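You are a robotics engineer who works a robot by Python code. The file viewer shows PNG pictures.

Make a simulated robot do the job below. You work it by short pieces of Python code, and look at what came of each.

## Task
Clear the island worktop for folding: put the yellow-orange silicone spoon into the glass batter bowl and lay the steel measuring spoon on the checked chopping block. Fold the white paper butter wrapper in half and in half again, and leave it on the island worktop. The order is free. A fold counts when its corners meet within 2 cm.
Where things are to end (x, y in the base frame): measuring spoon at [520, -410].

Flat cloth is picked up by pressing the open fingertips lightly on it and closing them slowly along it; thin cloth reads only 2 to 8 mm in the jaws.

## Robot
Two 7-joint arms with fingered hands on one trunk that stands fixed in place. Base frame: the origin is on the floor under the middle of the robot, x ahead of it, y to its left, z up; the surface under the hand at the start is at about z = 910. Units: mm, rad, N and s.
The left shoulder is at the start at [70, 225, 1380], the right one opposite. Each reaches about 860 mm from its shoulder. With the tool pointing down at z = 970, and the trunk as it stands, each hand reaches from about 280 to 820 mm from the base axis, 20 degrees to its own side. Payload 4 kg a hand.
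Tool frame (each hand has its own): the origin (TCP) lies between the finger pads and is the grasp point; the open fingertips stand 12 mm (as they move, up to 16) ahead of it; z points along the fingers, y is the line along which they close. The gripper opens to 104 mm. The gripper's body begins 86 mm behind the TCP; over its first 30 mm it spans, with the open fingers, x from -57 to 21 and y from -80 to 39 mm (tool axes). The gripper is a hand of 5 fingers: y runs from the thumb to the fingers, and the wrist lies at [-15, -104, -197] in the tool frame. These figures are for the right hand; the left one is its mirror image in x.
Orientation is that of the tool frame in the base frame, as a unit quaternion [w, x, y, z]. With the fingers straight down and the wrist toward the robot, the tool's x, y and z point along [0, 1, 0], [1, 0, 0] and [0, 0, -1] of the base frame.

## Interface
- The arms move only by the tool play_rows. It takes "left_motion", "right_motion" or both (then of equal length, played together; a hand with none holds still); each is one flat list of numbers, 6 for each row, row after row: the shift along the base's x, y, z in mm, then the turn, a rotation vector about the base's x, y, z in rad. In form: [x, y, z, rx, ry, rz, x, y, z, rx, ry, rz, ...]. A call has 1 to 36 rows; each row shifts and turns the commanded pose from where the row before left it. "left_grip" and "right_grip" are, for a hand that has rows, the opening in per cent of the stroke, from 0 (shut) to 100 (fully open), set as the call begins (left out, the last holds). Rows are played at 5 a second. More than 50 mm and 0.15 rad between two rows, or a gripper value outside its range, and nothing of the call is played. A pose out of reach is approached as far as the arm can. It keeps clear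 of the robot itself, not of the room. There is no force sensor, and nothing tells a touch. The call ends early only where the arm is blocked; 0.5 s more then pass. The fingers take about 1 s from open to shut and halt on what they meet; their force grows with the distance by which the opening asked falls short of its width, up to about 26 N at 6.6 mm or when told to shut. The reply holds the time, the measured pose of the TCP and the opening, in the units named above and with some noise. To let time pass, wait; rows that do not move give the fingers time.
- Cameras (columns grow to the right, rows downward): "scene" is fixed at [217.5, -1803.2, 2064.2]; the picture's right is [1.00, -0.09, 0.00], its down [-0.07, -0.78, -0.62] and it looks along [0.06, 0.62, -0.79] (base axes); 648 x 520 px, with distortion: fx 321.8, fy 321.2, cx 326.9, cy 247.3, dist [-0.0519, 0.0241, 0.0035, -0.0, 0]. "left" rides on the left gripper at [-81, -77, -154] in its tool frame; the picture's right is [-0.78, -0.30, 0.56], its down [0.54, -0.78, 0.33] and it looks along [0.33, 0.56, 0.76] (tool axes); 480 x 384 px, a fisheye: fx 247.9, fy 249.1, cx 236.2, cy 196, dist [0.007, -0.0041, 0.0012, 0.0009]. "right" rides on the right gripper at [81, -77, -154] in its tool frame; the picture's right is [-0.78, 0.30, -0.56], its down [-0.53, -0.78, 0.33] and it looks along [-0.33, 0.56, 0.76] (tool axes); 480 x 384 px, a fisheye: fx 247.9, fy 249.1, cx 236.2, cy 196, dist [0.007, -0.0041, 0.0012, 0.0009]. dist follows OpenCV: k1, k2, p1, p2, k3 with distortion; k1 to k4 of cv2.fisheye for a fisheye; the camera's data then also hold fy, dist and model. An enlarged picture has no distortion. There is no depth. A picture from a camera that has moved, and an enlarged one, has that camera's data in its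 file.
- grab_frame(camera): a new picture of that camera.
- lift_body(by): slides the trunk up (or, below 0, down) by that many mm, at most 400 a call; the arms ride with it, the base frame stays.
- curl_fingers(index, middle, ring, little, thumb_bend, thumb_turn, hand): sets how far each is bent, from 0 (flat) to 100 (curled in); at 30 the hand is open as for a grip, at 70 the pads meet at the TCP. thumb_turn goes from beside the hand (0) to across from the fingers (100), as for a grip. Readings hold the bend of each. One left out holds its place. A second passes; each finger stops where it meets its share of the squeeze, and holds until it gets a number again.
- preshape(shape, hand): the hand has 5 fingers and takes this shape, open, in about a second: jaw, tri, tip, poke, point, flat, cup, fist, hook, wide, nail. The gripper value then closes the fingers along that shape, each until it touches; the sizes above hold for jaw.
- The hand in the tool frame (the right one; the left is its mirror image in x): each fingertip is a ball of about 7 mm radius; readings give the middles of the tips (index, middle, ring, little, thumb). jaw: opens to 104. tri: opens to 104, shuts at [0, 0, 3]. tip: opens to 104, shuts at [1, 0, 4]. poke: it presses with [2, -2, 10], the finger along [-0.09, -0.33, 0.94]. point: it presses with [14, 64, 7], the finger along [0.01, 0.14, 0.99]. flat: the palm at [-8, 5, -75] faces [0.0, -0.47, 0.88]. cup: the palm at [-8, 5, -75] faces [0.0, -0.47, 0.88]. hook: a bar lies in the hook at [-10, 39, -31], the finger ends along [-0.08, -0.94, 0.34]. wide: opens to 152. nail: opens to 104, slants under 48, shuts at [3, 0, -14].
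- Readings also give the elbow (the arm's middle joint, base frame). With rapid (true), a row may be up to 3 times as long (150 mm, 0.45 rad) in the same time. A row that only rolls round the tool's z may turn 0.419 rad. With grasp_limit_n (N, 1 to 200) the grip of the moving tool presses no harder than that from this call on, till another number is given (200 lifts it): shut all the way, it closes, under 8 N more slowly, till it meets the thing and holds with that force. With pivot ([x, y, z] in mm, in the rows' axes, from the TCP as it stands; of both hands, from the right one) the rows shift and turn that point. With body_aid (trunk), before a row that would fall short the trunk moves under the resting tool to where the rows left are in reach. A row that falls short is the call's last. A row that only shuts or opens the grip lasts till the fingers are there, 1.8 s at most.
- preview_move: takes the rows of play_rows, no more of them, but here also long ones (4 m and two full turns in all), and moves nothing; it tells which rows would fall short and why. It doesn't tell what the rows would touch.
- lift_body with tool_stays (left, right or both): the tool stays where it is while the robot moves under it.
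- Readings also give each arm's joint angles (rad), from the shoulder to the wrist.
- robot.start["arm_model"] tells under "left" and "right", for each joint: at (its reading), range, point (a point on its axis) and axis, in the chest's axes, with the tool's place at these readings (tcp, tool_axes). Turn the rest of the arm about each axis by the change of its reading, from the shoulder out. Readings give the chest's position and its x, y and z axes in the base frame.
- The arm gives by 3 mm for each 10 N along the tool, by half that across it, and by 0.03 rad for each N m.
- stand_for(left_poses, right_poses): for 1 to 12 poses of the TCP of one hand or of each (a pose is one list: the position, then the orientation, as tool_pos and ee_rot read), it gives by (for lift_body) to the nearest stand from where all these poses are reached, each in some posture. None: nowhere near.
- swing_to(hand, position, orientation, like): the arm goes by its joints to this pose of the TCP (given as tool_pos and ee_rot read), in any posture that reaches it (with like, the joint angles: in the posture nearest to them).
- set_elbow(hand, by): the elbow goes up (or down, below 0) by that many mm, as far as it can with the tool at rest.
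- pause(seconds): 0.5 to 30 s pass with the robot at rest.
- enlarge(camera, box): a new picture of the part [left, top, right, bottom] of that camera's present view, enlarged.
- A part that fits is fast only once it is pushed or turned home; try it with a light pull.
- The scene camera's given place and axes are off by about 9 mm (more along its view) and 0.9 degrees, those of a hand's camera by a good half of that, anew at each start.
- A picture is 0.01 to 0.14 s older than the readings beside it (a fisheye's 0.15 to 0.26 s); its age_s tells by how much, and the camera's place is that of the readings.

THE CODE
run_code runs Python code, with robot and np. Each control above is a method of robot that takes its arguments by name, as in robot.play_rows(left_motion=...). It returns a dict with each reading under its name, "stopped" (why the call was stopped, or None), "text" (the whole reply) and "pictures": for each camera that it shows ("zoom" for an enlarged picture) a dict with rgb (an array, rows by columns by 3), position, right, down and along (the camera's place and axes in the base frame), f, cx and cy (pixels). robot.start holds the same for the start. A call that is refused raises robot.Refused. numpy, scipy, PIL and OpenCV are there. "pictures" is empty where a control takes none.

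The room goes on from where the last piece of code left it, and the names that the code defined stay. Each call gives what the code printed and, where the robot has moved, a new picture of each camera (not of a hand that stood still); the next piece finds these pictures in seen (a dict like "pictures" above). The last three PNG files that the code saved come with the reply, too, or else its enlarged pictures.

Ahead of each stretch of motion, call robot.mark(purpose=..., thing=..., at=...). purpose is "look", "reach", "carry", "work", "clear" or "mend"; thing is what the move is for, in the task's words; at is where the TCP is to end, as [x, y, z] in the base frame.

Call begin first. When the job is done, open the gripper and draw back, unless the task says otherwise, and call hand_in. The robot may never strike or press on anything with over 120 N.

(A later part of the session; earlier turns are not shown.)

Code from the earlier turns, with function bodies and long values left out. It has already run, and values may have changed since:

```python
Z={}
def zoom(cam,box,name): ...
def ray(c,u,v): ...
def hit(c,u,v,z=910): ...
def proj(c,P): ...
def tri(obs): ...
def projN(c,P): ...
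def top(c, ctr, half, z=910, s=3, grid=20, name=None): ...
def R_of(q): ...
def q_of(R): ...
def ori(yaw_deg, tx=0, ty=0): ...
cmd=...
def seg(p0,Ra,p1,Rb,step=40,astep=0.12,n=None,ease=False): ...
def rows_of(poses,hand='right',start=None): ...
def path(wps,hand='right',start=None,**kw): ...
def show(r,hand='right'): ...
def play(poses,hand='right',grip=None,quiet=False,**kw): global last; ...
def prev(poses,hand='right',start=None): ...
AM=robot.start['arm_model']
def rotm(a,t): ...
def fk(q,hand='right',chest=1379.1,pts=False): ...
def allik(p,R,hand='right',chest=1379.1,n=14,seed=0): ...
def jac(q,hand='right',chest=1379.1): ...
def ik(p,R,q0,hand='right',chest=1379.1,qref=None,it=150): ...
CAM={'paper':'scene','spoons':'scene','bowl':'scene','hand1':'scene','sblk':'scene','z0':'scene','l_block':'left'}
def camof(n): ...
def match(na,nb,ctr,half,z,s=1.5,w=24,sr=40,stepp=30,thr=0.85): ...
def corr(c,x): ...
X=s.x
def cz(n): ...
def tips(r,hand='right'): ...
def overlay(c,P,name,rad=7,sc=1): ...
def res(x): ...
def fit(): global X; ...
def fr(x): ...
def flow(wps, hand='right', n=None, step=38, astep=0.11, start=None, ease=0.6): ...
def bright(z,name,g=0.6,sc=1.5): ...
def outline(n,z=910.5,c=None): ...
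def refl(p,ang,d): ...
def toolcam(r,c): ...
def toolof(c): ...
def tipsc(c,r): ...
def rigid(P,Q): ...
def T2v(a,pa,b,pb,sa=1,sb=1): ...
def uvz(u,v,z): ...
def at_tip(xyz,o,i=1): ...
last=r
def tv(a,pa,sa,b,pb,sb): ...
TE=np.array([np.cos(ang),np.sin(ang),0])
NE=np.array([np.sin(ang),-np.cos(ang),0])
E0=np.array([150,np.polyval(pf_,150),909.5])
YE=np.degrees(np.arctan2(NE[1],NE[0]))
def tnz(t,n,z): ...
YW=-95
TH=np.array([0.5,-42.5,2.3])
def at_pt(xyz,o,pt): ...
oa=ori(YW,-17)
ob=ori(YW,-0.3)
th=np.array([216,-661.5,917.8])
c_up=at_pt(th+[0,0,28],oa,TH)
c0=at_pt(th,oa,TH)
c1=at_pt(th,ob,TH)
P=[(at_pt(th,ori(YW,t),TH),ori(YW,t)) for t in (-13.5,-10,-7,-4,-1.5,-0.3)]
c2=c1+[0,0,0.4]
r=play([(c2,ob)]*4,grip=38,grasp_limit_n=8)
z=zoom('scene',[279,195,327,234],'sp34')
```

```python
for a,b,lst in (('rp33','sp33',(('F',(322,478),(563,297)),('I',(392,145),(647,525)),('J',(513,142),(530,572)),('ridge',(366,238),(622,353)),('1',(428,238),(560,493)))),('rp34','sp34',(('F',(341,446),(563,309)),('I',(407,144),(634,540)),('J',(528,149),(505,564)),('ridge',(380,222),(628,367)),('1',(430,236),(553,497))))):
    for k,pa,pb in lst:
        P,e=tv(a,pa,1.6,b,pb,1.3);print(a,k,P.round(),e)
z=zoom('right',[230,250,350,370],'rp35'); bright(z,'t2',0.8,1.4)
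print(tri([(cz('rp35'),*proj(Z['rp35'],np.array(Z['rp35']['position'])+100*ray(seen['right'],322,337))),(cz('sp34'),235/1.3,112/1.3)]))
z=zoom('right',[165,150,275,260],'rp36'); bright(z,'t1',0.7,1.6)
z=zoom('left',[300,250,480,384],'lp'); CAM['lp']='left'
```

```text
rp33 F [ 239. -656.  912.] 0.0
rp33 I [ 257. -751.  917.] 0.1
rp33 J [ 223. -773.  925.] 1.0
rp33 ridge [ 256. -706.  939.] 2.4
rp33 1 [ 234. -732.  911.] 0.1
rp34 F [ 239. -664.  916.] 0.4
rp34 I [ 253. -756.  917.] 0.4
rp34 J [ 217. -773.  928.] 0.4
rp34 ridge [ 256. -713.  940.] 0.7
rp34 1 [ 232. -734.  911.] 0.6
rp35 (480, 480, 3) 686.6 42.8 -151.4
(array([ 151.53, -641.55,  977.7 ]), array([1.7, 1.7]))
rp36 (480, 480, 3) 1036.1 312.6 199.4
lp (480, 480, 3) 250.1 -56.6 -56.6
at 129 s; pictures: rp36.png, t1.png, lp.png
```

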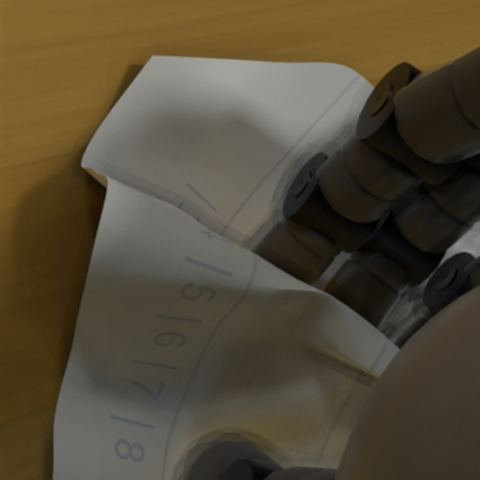

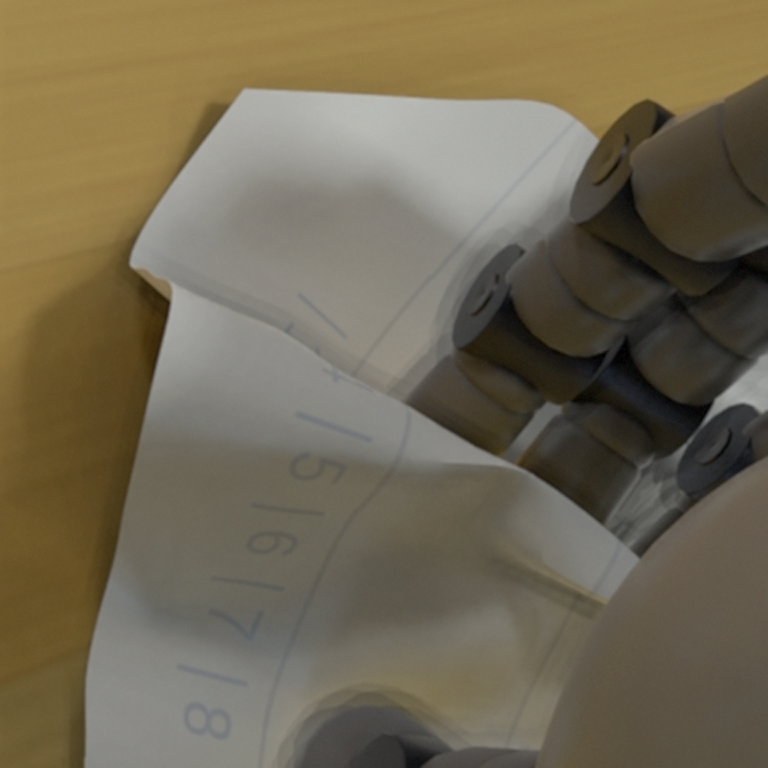

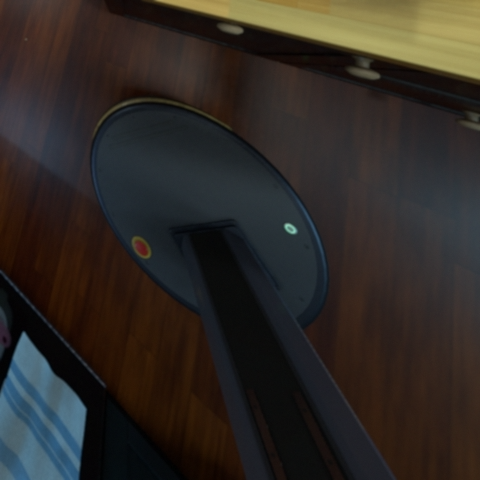

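```python
robot.mark(purpose='clear',thing='white paper butter wrapper',at=[205,-680,1030])
r=play([(c2+[0,0,6],ob)],quiet=True)
r=play([(c2+[0,0,8],ob),(c2+[2,0,18],ob),(c2+[6,2,42],ob),(c2+[8,8,75],ob),(np.array([215,-680,1022.]),ori(-100)),(np.array([208,-665,1035.]),ori(-104))],grip=55,grasp_limit_n=200)
z=zoom('right',[100,160,300,360],'rp37'); bright(z,'t2',0.8,1.9)
z=zoom('scene',[279,198,323,233],'sp37');CAM['sp37']='scene';bright(z,'t3',0.8,1.5)
```

```text
t 132.3 stopped None pos [ 207.  -664.  1035.7] err [-1.   1.   0.7] rot err(deg) [-0.24 -0.09 -0.14] w 55.6
 bend [48.0, 48.0, 48.0, 48.0, 50.0, 100.0] joints [-0.422, 0.539, 0.906, 1.946, 0.093, -1.745, 1.131] elbow [-30.2, -409.3, 1124.8] chest [1.4, 0.5, 1379.2]
 tips [[204.1, -699.9, 1030.9], [187.3, -694.7, 1032.0], [171.4, -691.9, 1036.1], [155.6, -690.2, 1047.7], [216.0, -628.7, 1032.0]]
rp37 (480, 480, 3) 459.0 337.7 74.6
sp37 (520, 648, 3) 4720.8 704.8 728.3
at 132 s; pictures: scene, right, t2.png, sp37.png, t3.png
```

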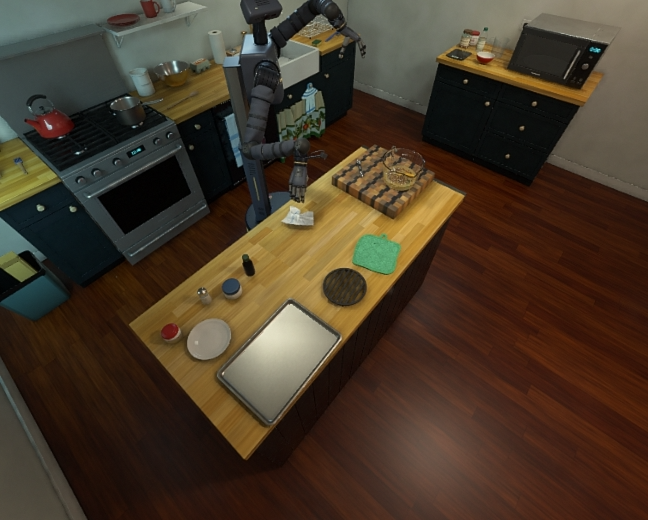

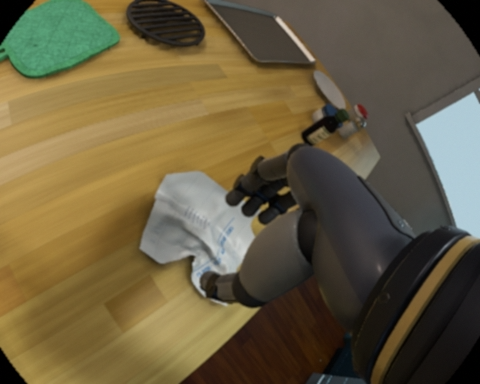

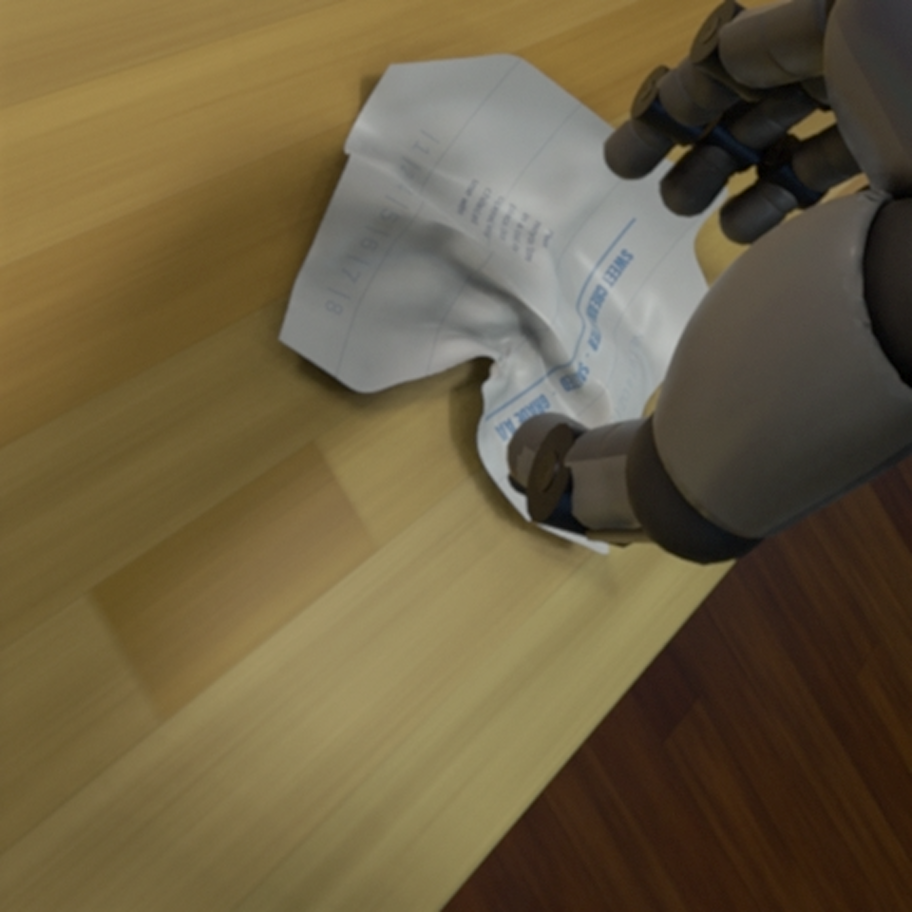

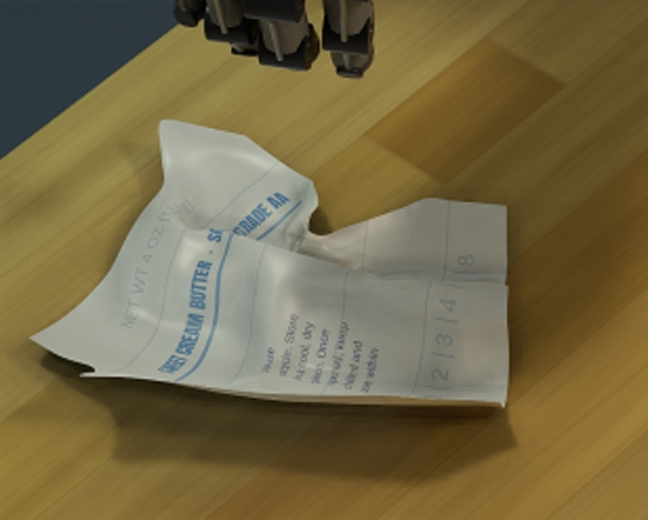

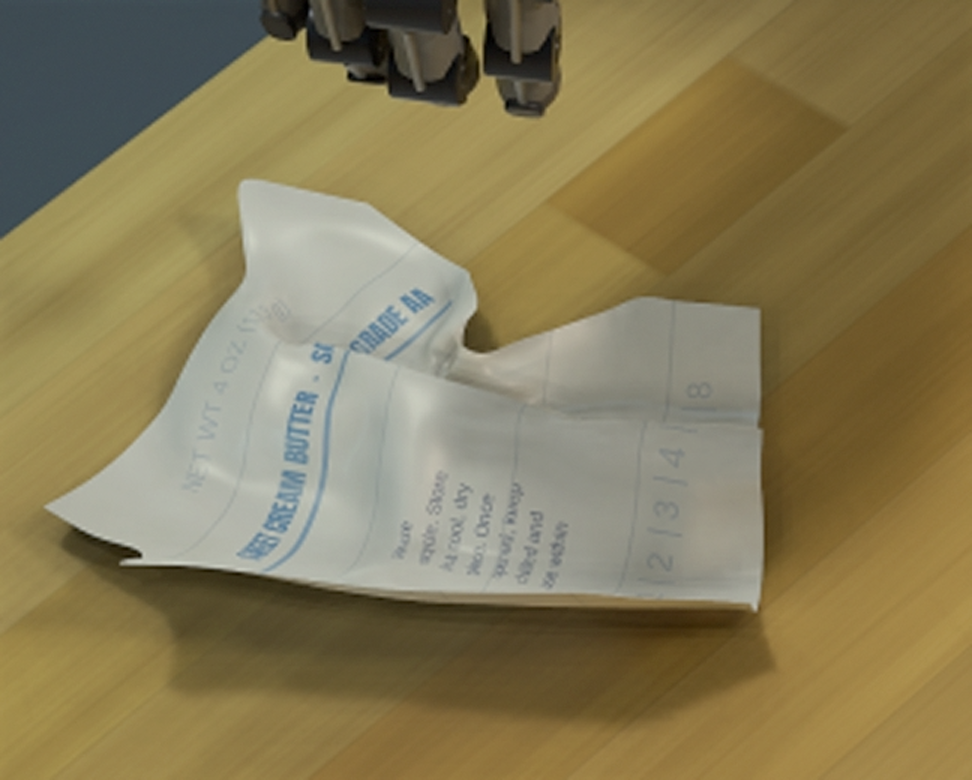

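```python
pts={}
for k,pa,pb in (('F',(279,340),(760,309)),('E',(360,393),(640,297)),('I',(391,64),(755,604)),('J',(514,55),(610,600)),('ul end',(486,419),(450,301)),('dot1',(592,360),(315,374)),('4',(405,190),(675,458)),('8',(335,307),(700,389)),('D',(490,357),(478,352)),('A',(607,553),(243,181)),('valley+v',(346,148),(757,610))):
    P,e=tv('rp37',pa,1.9,'sp37',pb,1.5);pts[k]=P;print(k,P.round(),e)
# wing edge: intersect hand-camera rays with the wing edge seen in the scene picture
edgeS=[(122,564),(200,566),(262,575),(350,592),(450,597),(610,600),(755,604)]
for pa in ((514,55),(560,88),(610,126),(668,160)):
    best=min(((tv('rp37',pa,1.9,'sp37',(x,np.interp(x,[e[0] for e in edgeS],[e[1] for e in edgeS])),1.5)) for x in range(122,756,2)),key=lambda t:t[1]);print(pa,best[0].round(),best[1])
z=zoom('right',[165,160,265,240],'rp38'); bright(z,'t2',0.8,1.5)
z=zoom('scene',[281,213,317,230],'sp38');CAM['sp38']='scene';bright(z,'t3',0.8,1.5)
```

```text
F [ 250. -663.  920.] 0.2
E [ 223. -654.  918.] 0.4
I [ 243. -760.  928.] 0.5
J [ 209. -771.  946.] 3.2
ul end [ 181. -653.  919.] 0.2
dot1 [ 149. -679.  926.] 0.9
4 [ 228. -717.  930.] 0.4
8 [ 236. -679.  912.] 0.1
D [ 186. -673.  923.] 0.8
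A [ 135. -619.  928.] 0.2
valley+v [ 244. -737.  901.] 0.1
(514, 55) [ 206. -771.  946.] 0.1
(560, 88) [ 186. -767.  944.] 0.0
(610, 126) [ 162. -761.  942.] 0.1
(668, 160) [ 136. -755.  944.] 0.1
rp38 (480, 480, 3) 1154.2 344.0 220.0
sp38 (520, 648, 3) 4795.6 740.3 645.3
at 132 s; pictures: t2.png, sp38.png, t3.png
```

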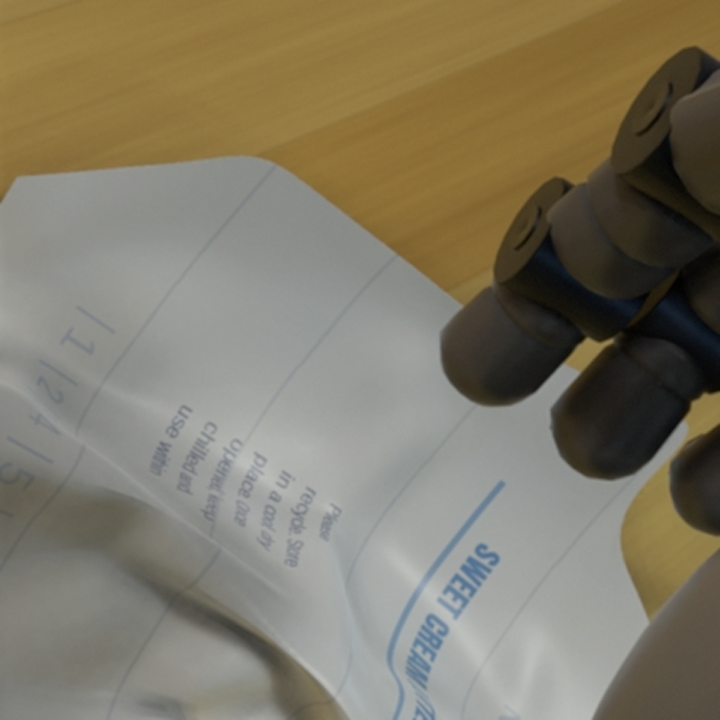

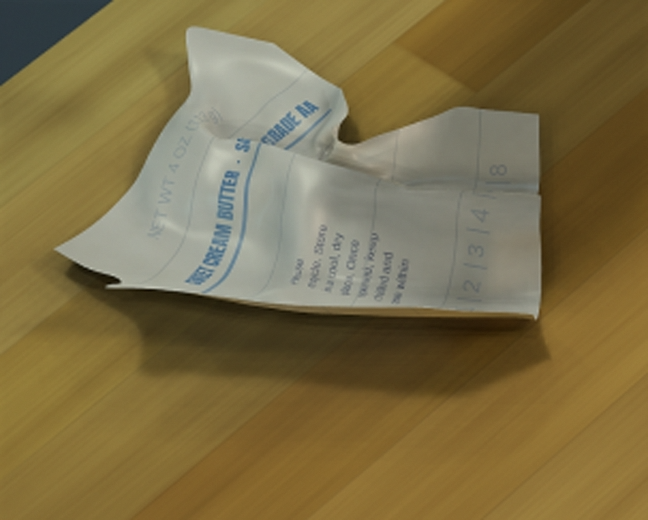

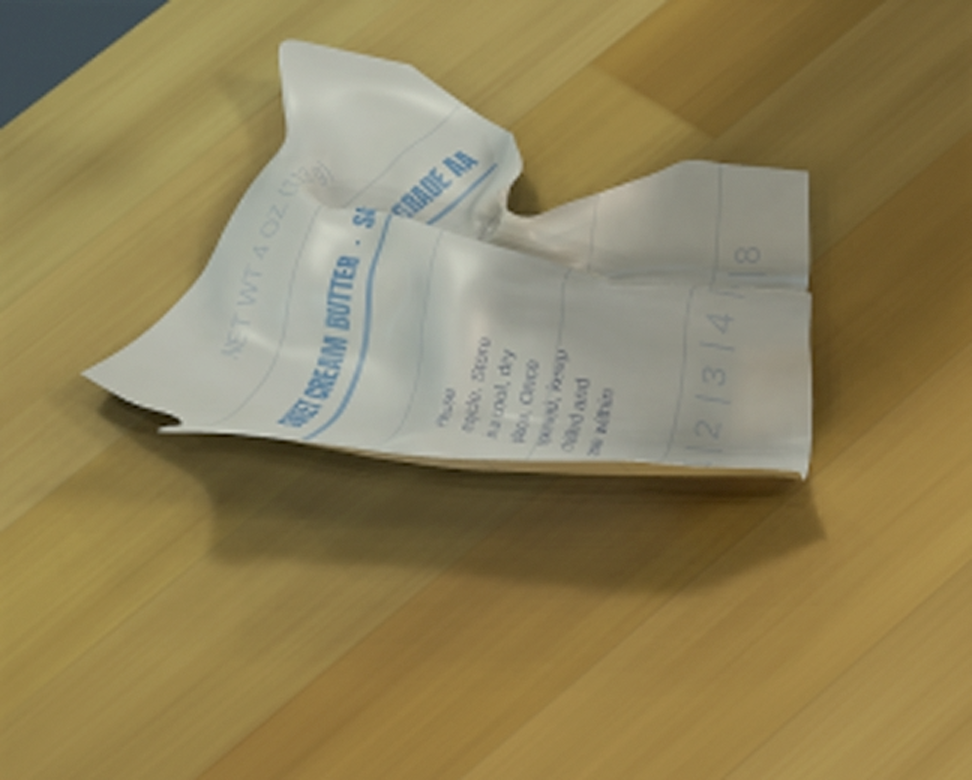

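```python
print(cmd['right'])
zoom('scene',[225,165,345,261],'s0'); CAM['s0']='scene'
zoom('right',[100,140,320,360],'r0')
```

```text
[array([ 208., -665., 1035.]), Rotation.from_matrix(array([[ 0.97, -0.24,  0.  ],
                            [-0.24, -0.97, -0.  ],
                            [ 0.  ,  0.  , -1.  ]]))]
s0 (520, 648, 3) 1721.9 550.5 446.4
r0 (480, 480, 3) 416.9 306.6 109.1
at 132 s; pictures: s0.png, r0.png
```

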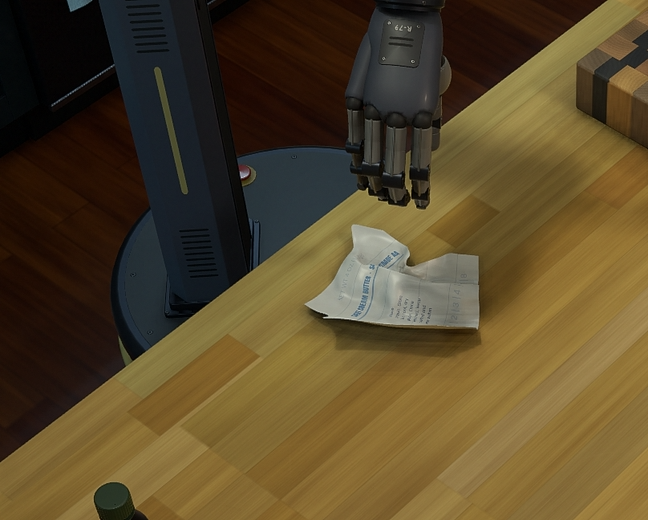

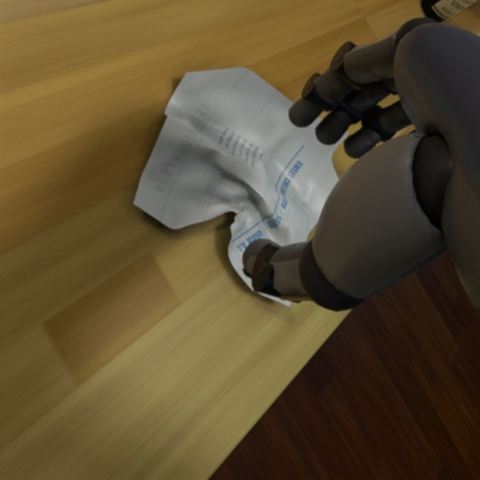

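```python
r=robot.grab_frame(camera='scene'); sc=r['pictures']['scene']
c=corr(sc,X[:6])
top(c,(400,-500),550,z=909.5,s=0.9,grid=100,name='topall')
zoom('scene',[240,100,480,292],'s1')
print(AM['left']['range'])
print(E0,TE,NE,YE)
```

```text
s1 (520, 648, 3) 851.5 233.7 400.6
[[-1.15192, 2.96706], [-0.40143, 2.56563], [-2.56563, 2.56563], [0.03491, 2.51327], [-2.86234, 2.86234], [-2.00713, 2.00713], [-3.00197, 3.00197]]
[ 150.   -541.75  909.5 ] [0.71 0.7  0.  ] [ 0.7  -0.71  0.  ] -45.23311387356366
at 132 s; pictures: topall.png, s1.png
```

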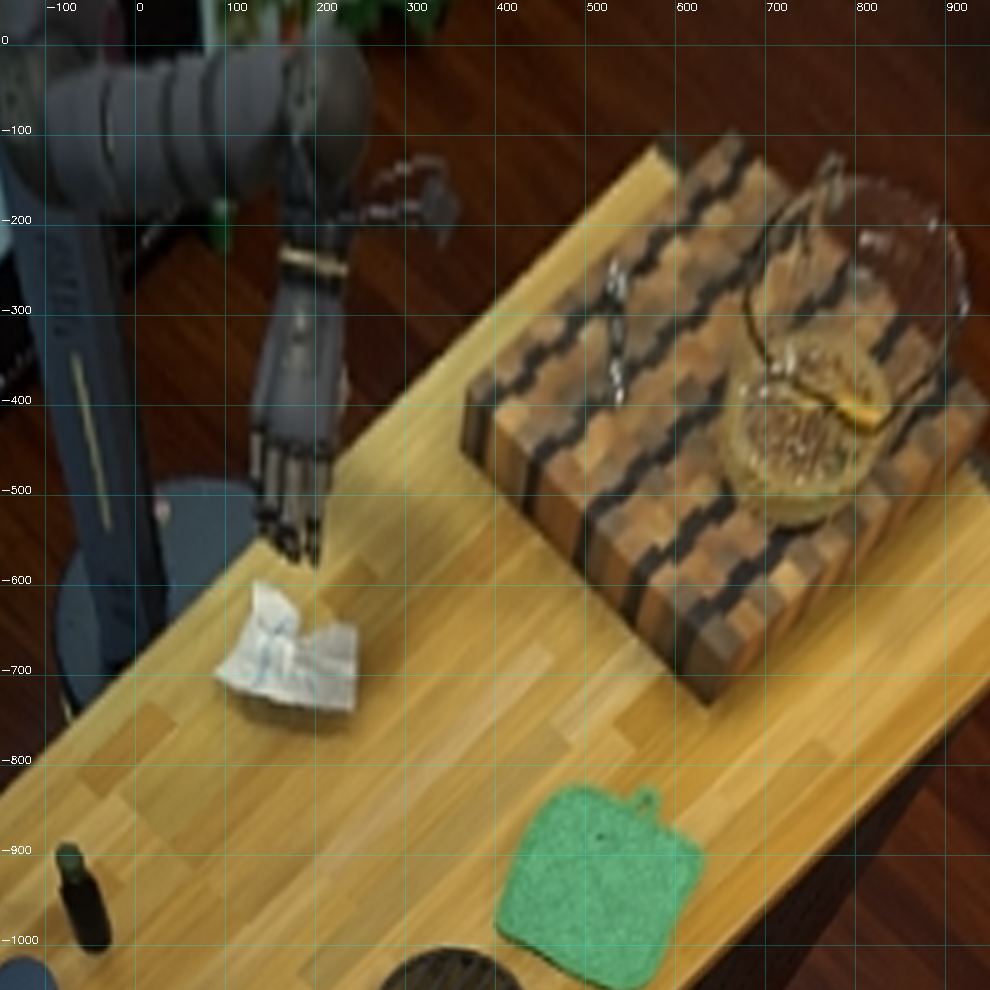

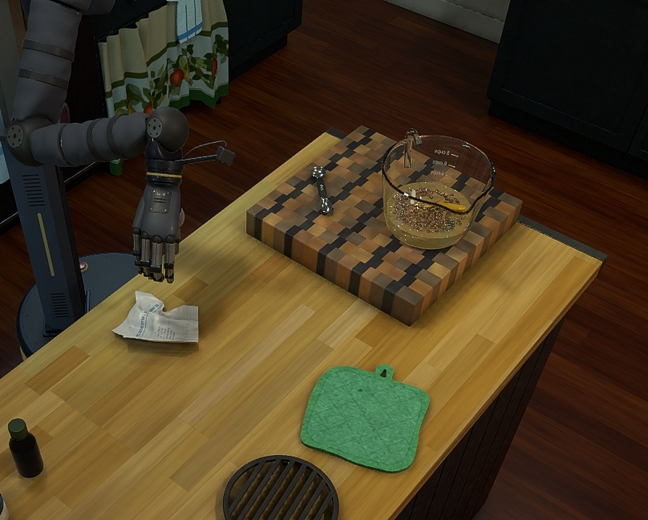

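```python
from scipy.optimize import minimize
rg=np.array(AM['left']['range'])
def best(target,chest,ntry=12):
    rng=np.random.default_rng(0); out=[]
    for k in range(ntry):
        q0=rg[:,0]+(rg[:,1]-rg[:,0])*rng.random(7)
        def f(q):
            p,R,P=fk(q,'left',chest,True)
            tip=p+R@np.array([0,7,4.])
            pen=max(0,975-P[5][2])+max(0,975-P[3][2])*0
            return np.sum((tip-target)**2)+pen**2
        s=minimize(f,q0,bounds=list(map(tuple,rg)),method='L-BFGS-B',options=dict(maxiter=80))
        out.append((s.fun**.5,s.x))
    out.sort(key=lambda a:a[0]); return out[0]
for ch in [1379,1250,1120,1000]:
    for tg in [(290,-460,918),(260,-500,918),(230,-560,918)]:
        e,q=best(np.array(tg,float),ch,5)
        p,R,P=fk(q,'left',ch,True)
        print(ch,tg,round(e,1),q.round(2),'z',R[:,2].round(2),'y',R[:,1].round(2),'elbow',P[3].round(),'wrist',P[5].round())
```

```text
1379 (290, -460, 918) 38.0 [ 0.45 -0.4  -1.57  0.85 -1.63  0.14 -0.01] z [ 0.54 -0.84 -0.01] y [-0.7  -0.44 -0.56] elbow [ 197.   78. 1112.] wrist [ 247. -211. 1008.]
1379 (260, -500, 918) 71.2 [ 0.39 -0.4  -1.57  0.9  -1.75  0.15 -0.01] z [ 0.49 -0.87  0.04] y [-0.69 -0.41 -0.6 ] elbow [ 183.   78. 1106.] wrist [ 222. -215. 1010.]
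1379 (230, -560, 918) 125.0 [ 0.33 -0.4  -1.57  0.94 -2.01 -0.12  2.32] z [ 0.14 -0.7  -0.7 ] y [ 0.07 -0.7   0.71] elbow [ 167.   78. 1100.] wrist [ 196. -220. 1015.]
1250 (290, -460, 918) 7.5 [ 0.63 -0.4  -1.57  1.09 -1.7   0.13  0.91] z [ 0.56 -0.8  -0.22] y [-0.82 -0.58  0.03] elbow [ 244.   78. 1011.] wrist [ 270. -230.  974.]
1250 (260, -500, 918) 44.2 [ 0.56 -0.4  -1.57  1.13 -1.56  0.02  1.36] z [ 0.42 -0.77 -0.47] y [-0.54 -0.63  0.55] elbow [226.  78. 999.] wrist [ 244. -231.  971.]
1250 (230, -560, 918) 101.7 [ 0.48 -0.4  -1.57  1.16 -1.52 -0.04  1.61] z [ 0.27 -0.79 -0.55] y [-0.28 -0.61  0.74] elbow [207.  78. 988.] wrist [ 218. -232.  967.]
1120 (290, -460, 918) 4.6 [ 1.01 -0.4  -1.57  1.3   1.32 -0.22 -1.59] z [ 0.43 -0.86 -0.28] y [-0.87 -0.48  0.14] elbow [320.  78. 963.] wrist [ 303. -232.  974.]
1120 (260, -500, 918) 44.5 [ 0.94 -0.4  -1.57  1.34 -1.93  0.15  1.8 ] z [ 0.38 -0.86 -0.32] y [-0.8  -0.49  0.35] elbow [309.  78. 946.] wrist [ 283. -231.  965.]
1120 (230, -560, 918) 105.1 [ 0.86 -0.4  -1.57  1.37 -2.06  0.1   2.03] z [ 0.33 -0.88 -0.35] y [-0.72 -0.47  0.5 ] elbow [295.  78. 928.] wrist [ 264. -230.  955.]
1000 (290, -460, 918) 8.4 [ 1.46 -0.4  -1.57  1.37  1.86 -0.19 -1.89] z [ 0.37 -0.91 -0.17] y [-0.93 -0.37 -0.03] elbow [364.  78. 968.] wrist [ 322. -230.  973.]
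1000 (260, -500, 918) 50.8 [ 1.43 -0.4  -1.57  1.41 -1.45  0.08  1.87] z [ 0.29 -0.89 -0.35] y [-0.81 -0.42  0.4 ] elbow [363.  78. 957.] wrist [ 308. -228.  965.]
1000 (230, -560, 918) 113.8 [ 1.39 -0.4  -1.57  1.44 -2.38  0.02  3.  ] z [ 0.2  -0.89 -0.41] y [-0.68 -0.43  0.59] elbow [361.  78. 946.] wrist [ 298. -226.  958.]
at 132 s; pictures: none, as the robot has not moved
```

```python
K=np.array([162,-761,942.]); wd=np.array([0.16,0.69,-0.71])
oK=ori(-103,25)
pin=K+14*wd
pK=at_pt(pin,oK,[-2,0,3.5]); pKa=pK-oK.apply([0,0,38])
print(pK,pKa,oK.apply([0,0,1]))
P1=flow([(pKa+[12,22,28],ori(-103,15)),(pKa,oK)])
P2=flow([(pK,oK)],start=P1[-1],step=15)
oL=ori(YE,-62)
P3=flow([(pK+[0,10,60],ori(-100,15)),(tnz(-55,90,135),ori(-70,-30)),(tnz(-50,55,112),oL)],start=P2[-1])
P4=flow([(tnz(-50,15,50),oL)],start=P3[-1],step=15)
print(len(P1),len(P2),len(P3),len(P4))
prev(P1+P2+P3+P4)
q=np.array(last['right_joint angles'])
for p,R in (P1+P2+P3+P4)[::2]:
    q,e=ik(p,R,q); a,b,Pj=fk(q,pts=True); print(p.round(),q.round(2),round(e,1),'elbow',Pj[3].round(),'wrist',Pj[5].round())
```

```text
[ 165.86 -753.23  935.23] [ 162.24 -768.88  969.67] [ 0.1   0.41 -0.91]
6 4 21 7
Traceback (most recent call last):
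  File "code89", line 12, in <module>
    prev(P1+P2+P3+P4)
    ~~~~^^^^^^^^^^^^^
  File "code5", line 51, in prev
    r=robot.preview_move(**{hand+'_motion':rows_of(poses,hand,start)})
Refused: motion must be a list of 6 to 216 entries
at 132 s; pictures: none, as the robot has not moved
```

```python
A_=(P1+P2+P3+P4)
prev(A_[1::2])
q=np.array(last['right_joint angles'])
for p,R in A_[1::2]:
    q,e=ik(p,R,q); a,b,Pj=fk(q,pts=True); print(p.round(),q.round(2),round(e,1),'elbow',Pj[3].round(),'wrist',Pj[5].round())
print(AM['right']['range'])
```

```text
every row is in reach
right fingertips at the last pose, as now bent (base frame): [[143.0, -597.0, 989.0], [131.0, -609.0, 988.0], [117.0, -618.0, 991.0], [99.0, -623.0, 998.0], [114.0, -577.0, 926.0]]
[ 190. -711. 1018.] [-0.4   0.61  1.02  1.71  0.24 -1.65  0.99] 0.0 elbow [ -22. -427. 1135.] wrist [ 194. -631. 1227.]
[ 171. -754.  991.] [-0.35  0.72  1.09  1.36  0.4  -1.58  0.81] 0.0 elbow [  -2. -456. 1154.] wrist [ 165. -711. 1211.]
[ 162. -769.  970.] [-0.29  0.8   1.1   1.1   0.47 -1.54  0.7 ] 0.0 elbow [  17. -475. 1170.] wrist [ 150. -754. 1193.]
[ 164. -761.  952.] [-0.28  0.77  1.08  1.1   0.46 -1.51  0.71] 0.0 elbow [  16. -468. 1161.] wrist [ 152. -747. 1175.]
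[ 166. -753.  935.] [-0.28  0.74  1.06  1.11  0.45 -1.48  0.72] 0.0 elbow [  16. -460. 1154.] wrist [ 154. -739. 1158.]
[ 166. -748.  974.] [-0.34  0.7   1.09  1.32  0.42 -1.55  0.76] 0.0 elbow [  -2. -451. 1149.] wrist [ 157. -714. 1194.]
[ 166. -739. 1002.] [-0.41  0.63  1.12  1.54  0.36 -1.55  0.78] 0.0 elbow [ -23. -435. 1141.] wrist [ 157. -676. 1216.]
[ 167. -720. 1018.] [-0.48  0.52  1.12  1.76  0.31 -1.47  0.78] 0.0 elbow [ -50. -405. 1129.] wrist [ 148. -627. 1220.]
[ 170. -695. 1032.] [-0.55  0.39  1.1   1.97  0.22 -1.34  0.76] 0.0 elbow [ -78. -366. 1120.] wrist [ 136. -571. 1214.]
[ 173. -668. 1041.] [-0.61  0.23  1.05  2.12  0.1  -1.13  0.75] 0.0 elbow [-105. -318. 1114.] wrist [ 119. -517. 1197.]
[ 174. -647. 1044.] [-0.66  0.08  1.    2.19 -0.05 -0.84  0.72] 0.0 elbow [-123. -267. 1114.] wrist [ 100. -477. 1169.]
[ 173. -635. 1043.] [-0.7  -0.05  1.    2.15 -0.11 -0.46  0.71] 0.0 elbow [-136. -225. 1120.] wrist [  67. -459. 1134.]
[ 167. -625. 1038.] [-0.72 -0.13  1.01  2.05 -0.13 -0.09  0.7 ] 0.0 elbow [-140. -199. 1125.] wrist [  35. -454. 1096.]
[ 161. -619. 1031.] [-0.72 -0.15  1.03  1.92 -0.13  0.23  0.68] 0.0 elbow [-138. -192. 1124.] wrist [   9. -457. 1060.]
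[ 155. -617. 1024.] [-0.7  -0.14  1.04  1.8  -0.13  0.46  0.66] 0.0 elbow [-135. -196. 1122.] wrist [  -9. -465. 1032.]
[ 151. -613. 1016.] [-0.69 -0.14  1.05  1.74 -0.13  0.55  0.65] 0.0 elbow [-133. -196. 1120.] wrist [ -17. -466. 1016.]
[ 142. -604.  996.] [-0.68 -0.16  1.04  1.68 -0.13  0.62  0.63] 0.0 elbow [-129. -190. 1118.] wrist [ -26. -457.  997.]
[ 132. -594.  974.] [-0.67 -0.18  1.04  1.61 -0.13  0.7   0.61] 0.0 elbow [-125. -184. 1115.] wrist [ -36. -446.  974.]
[ 125. -588.  960.] [-0.66 -0.18  1.04  1.55 -0.14  0.76  0.6 ] 0.0 elbow [-122. -182. 1114.] wrist [ -43. -440.  960.]
[[-1.15192, 2.96706], [-0.40143, 2.56563], [-2.56563, 2.56563], [0.03491, 2.51327], [-2.86234, 2.86234], [-2.00713, 2.00713], [-3.00197, 3.00197]]
at 132 s; pictures: scene
```

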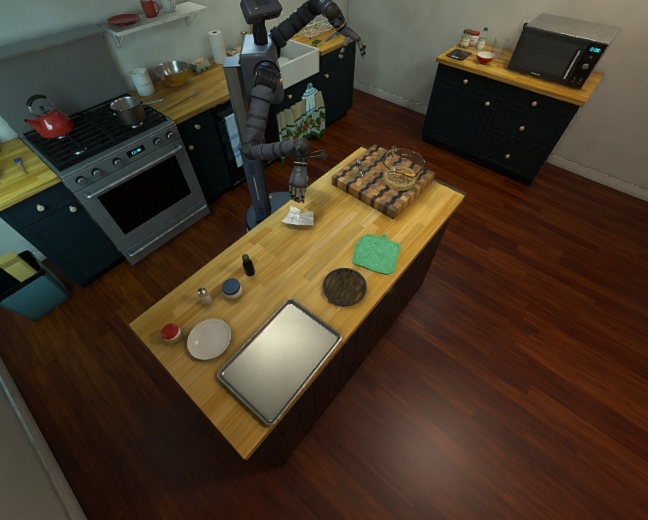

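```python
robot.mark(purpose='reach',thing='butter wrapper',at=pK.round().tolist())
r=play(P1,grip=30,grasp_limit_n=4)
print(tips(r).round(1))
z1=zoom('scene',[279,198,323,233],'sA'); CAM['sA']='scene'
z2=zoom('right',[120,120,340,340],'rA')
bright(z1,'sA',0.7,1.4); bright(z2,'rA',0.7,1.8)
```

```text
t 133.9 stopped None pos [ 163.2 -768.4  969.4] err [ 0.96  0.48 -0.27] rot err(deg) [0.01 0.13 0.21] w 31.6
 bend [58.0, 58.0, 58.0, 58.0, 57.0, 100.0] joints [-0.293, 0.803, 1.094, 1.098, 0.476, -1.538, 0.702] elbow [15.8, -474.2, 1168.3] chest [1.6, 0.0, 1379.2]
 tips [[165.1, -788.6, 956.3], [147.8, -783.9, 955.7], [132.7, -783.0, 959.5], [113.8, -787.1, 969.3], [168.2, -746.9, 976.4]]
[[ 165.1 -788.6  956.3]
 [ 147.8 -783.9  955.7]
 [ 132.7 -783.   959.5]
 [ 113.8 -787.1  969.3]
 [ 168.2 -746.9  976.4]]
sA (520, 648, 3) 4720.8 704.8 728.3
rA (480, 480, 3) 443.1 255.6 157.4
at 134 s; pictures: scene, right, sA.png, rA.png
```

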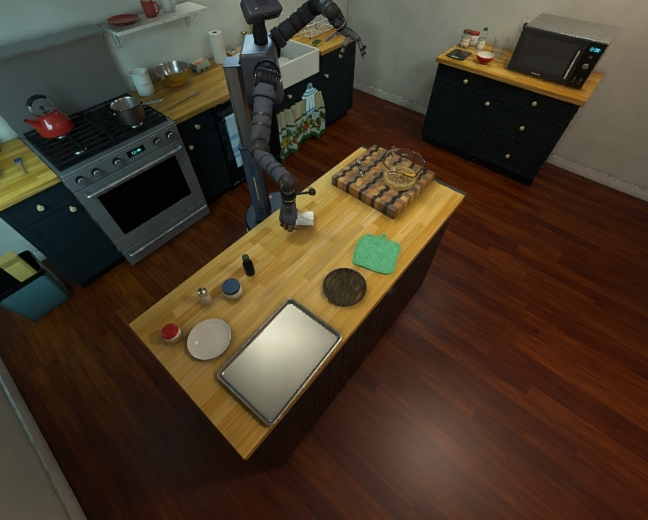

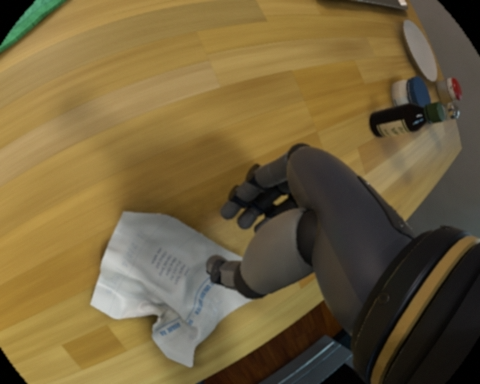

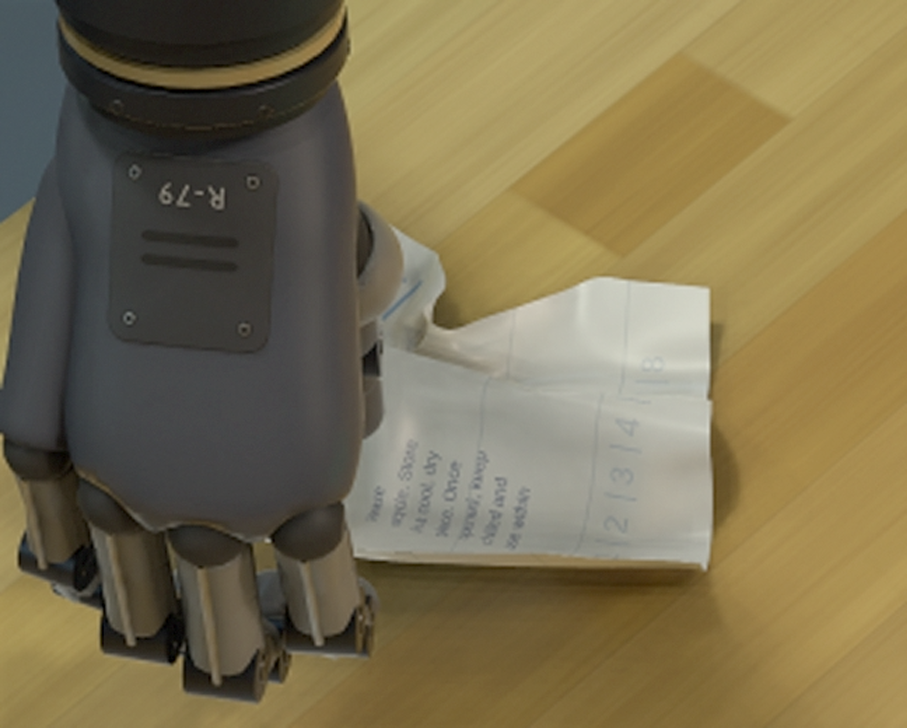

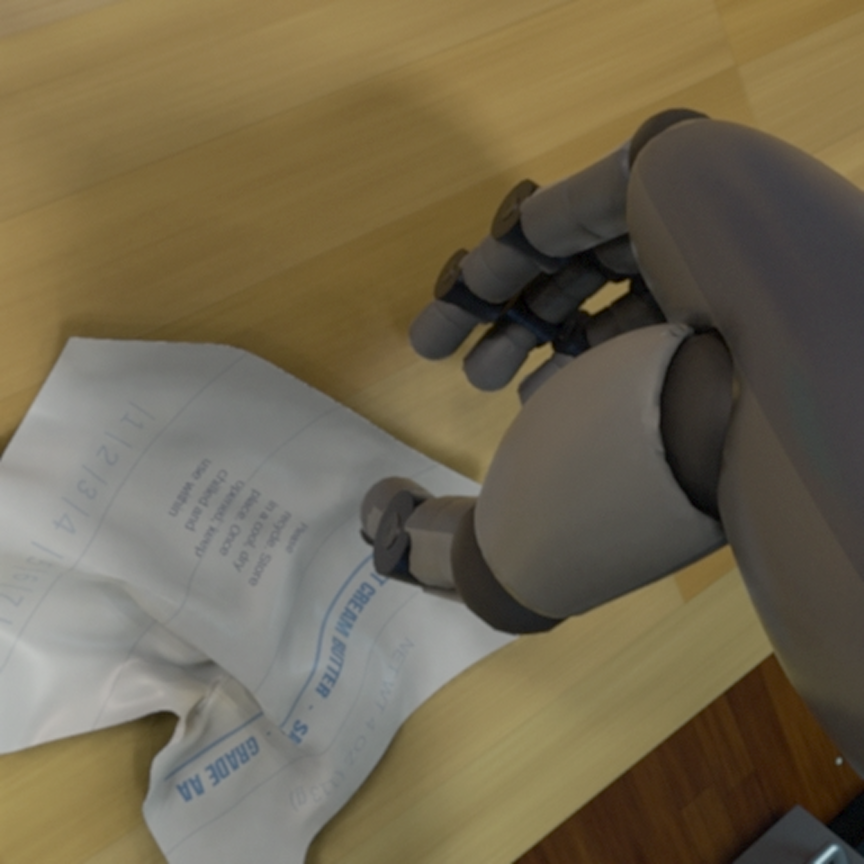

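```python
CAM['rA']='right'
c=cz('rA')
pts=[K,[206,-771,946],[186,-767,944],[136,-755,944],[243,-760,928],[250,-663,920],[135,-619,928]]
for p in pts: print(p,(proj(c,p)*1.8).round())
tp=tips(last)+ (pK-pKa)
overlay(c,[np.array(p,float) for p in pts],'ov',rad=1.5,sc=1.8)
print(tp.round(1))
```

```text
[ 162. -761.  942.] [387. 425.]
[206, -771, 946] [243. 341.]
[186, -767, 944] [313. 379.]
[136, -755, 944] [467. 473.]
[243, -760, 928] [ 74. 330.]
[250, -663, 920] [-103.  699.]
[135, -619, 928] [292. 931.]
[[ 168.8 -773.   921.9]
 [ 151.5 -768.3  921.3]
 [ 136.3 -767.3  925. ]
 [ 117.5 -771.4  934.8]
 [ 171.8 -731.3  941.9]]
at 134 s; pictures: ov.png
```

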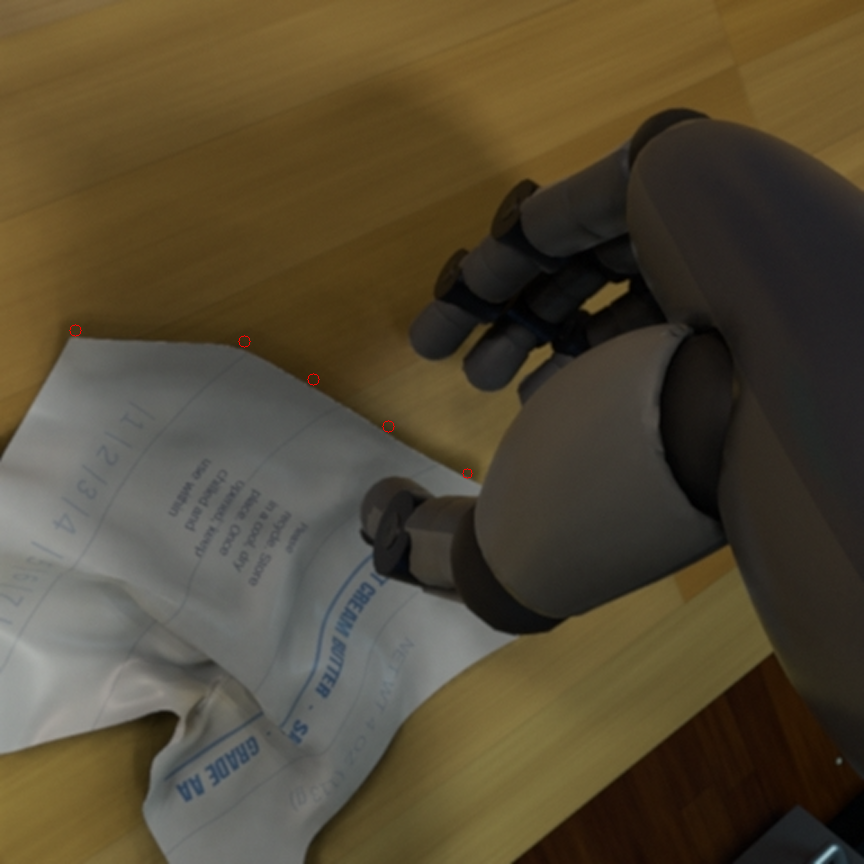

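```python
pK2=pK+[0,1.0,0]
r=play(flow([(pK2,oK)],step=15))
r=play([(pK2,oK)]*4,grip=0,grasp_limit_n=4)
print(tips(r).round(1))
z2=zoom('right',[120,120,340,340],'rB'); CAM['rB']='right'
bright(z2,'rB',0.7,1.8)
```

```text
t 135.0 stopped None pos [ 165.9 -750.7  934.4] err [ 0.04  1.53 -0.83] rot err(deg) [0.01 0.13 0.21] w 31.6
 bend [58.0, 58.0, 58.0, 58.0, 57.0, 100.0] joints [-0.298, 0.74, 1.044, 1.121, 0.471, -1.478, 0.74] elbow [10.6, -461.9, 1155.8] chest [1.7, 0.0, 1379.1]
 tips [[167.8, -770.9, 921.3], [150.5, -766.2, 920.7], [135.4, -765.3, 924.5], [116.5, -769.4, 934.3], [170.9, -729.2, 941.4]]
t 137.3 stopped None pos [ 165.3 -751.3  934.8] err [-0.56  0.93 -0.43] rot err(deg) [0.01 0.15 0.09] w 0.1
 bend [70.0, 71.0, 72.0, 72.0, 70.0, 100.0] joints [-0.297, 0.74, 1.045, 1.121, 0.471, -1.478, 0.74] elbow [10.6, -461.9, 1155.8] chest [1.5, 0.1, 1379.1]
 tips [[172.4, -752.9, 930.5], [154.5, -747.3, 929.7], [139.8, -744.8, 933.6], [121.5, -746.8, 945.4], [166.2, -742.8, 934.7]]
[[ 172.4 -752.9  930.5]
 [ 154.5 -747.3  929.7]
 [ 139.8 -744.8  933.6]
 [ 121.5 -746.8  945.4]
 [ 166.2 -742.8  934.7]]
rB (480, 480, 3) 443.1 255.6 157.4
at 138 s; pictures: scene, right, rB.png
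```

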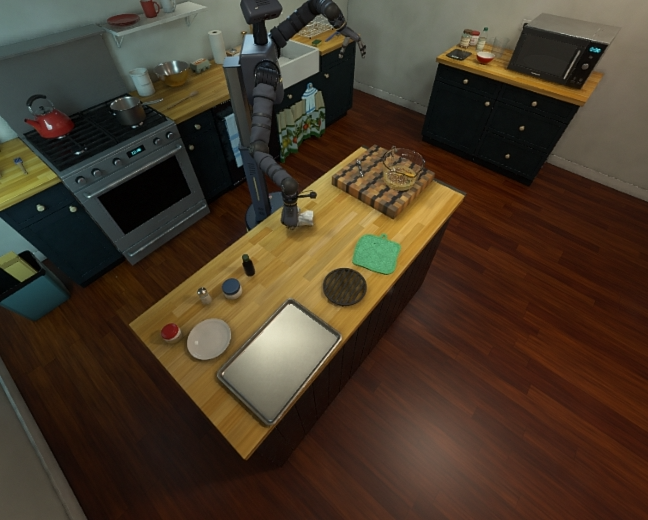

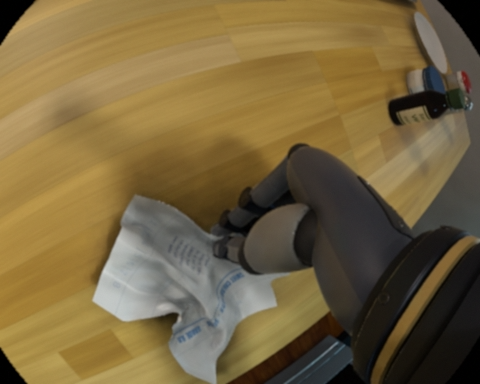

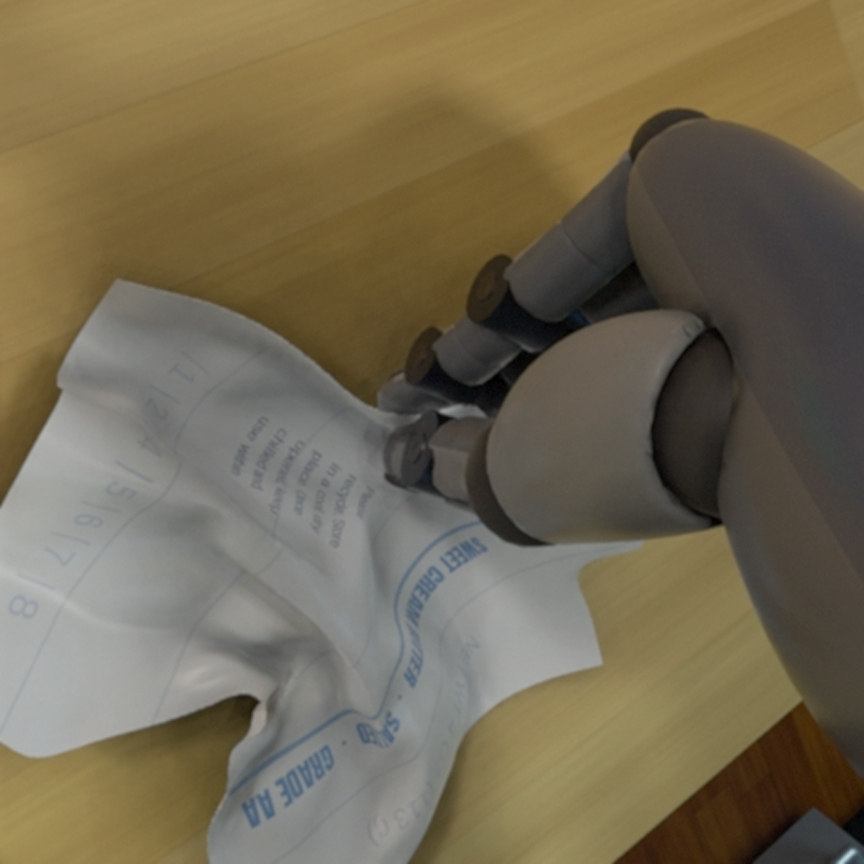

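```python
oL=ori(YE,-62)
robot.mark(purpose='carry',thing='butter wrapper',at=tnz(-50,15,50).round().tolist())
P3=flow([(pK+[0,6,65],ori(-100,18)),(tnz(-60,110,148),ori(-70,-25)),(tnz(-50,62,125),oL)])
r=play(P3)
z1=zoom('scene',[255,178,325,234],'sA'); CAM['sA']='scene'
z2=zoom('right',[60,120,320,380],'rA')
bright(z1,'sA',0.7,1.4); bright(z2,'rA',0.7,1.8)
```

```text
t 142.5 stopped None pos [ 158.2 -621.2 1034.7] err [ 0.04 -0.22  0.2 ] rot err(deg) [0.02 0.19 0.28] w 0.1
 bend [70.0, 71.0, 72.0, 72.0, 70.0, 100.0] joints [-0.764, -0.084, 0.986, 1.784, 0.052, 0.496, 0.531] elbow [-151.3, -211.0, 1130.9] chest [0.8, 0.3, 1380.1]
 tips [[166.1, -619.3, 1033.3], [153.7, -632.8, 1032.9], [140.5, -640.7, 1034.1], [120.1, -644.9, 1040.8], [156.9, -621.2, 1025.0]]
sA (520, 648, 3) 2951.7 664.3 642.0
rA (480, 480, 3) 306.8 345.8 118.7
at 143 s; pictures: scene, right, sA.png, rA.png
```

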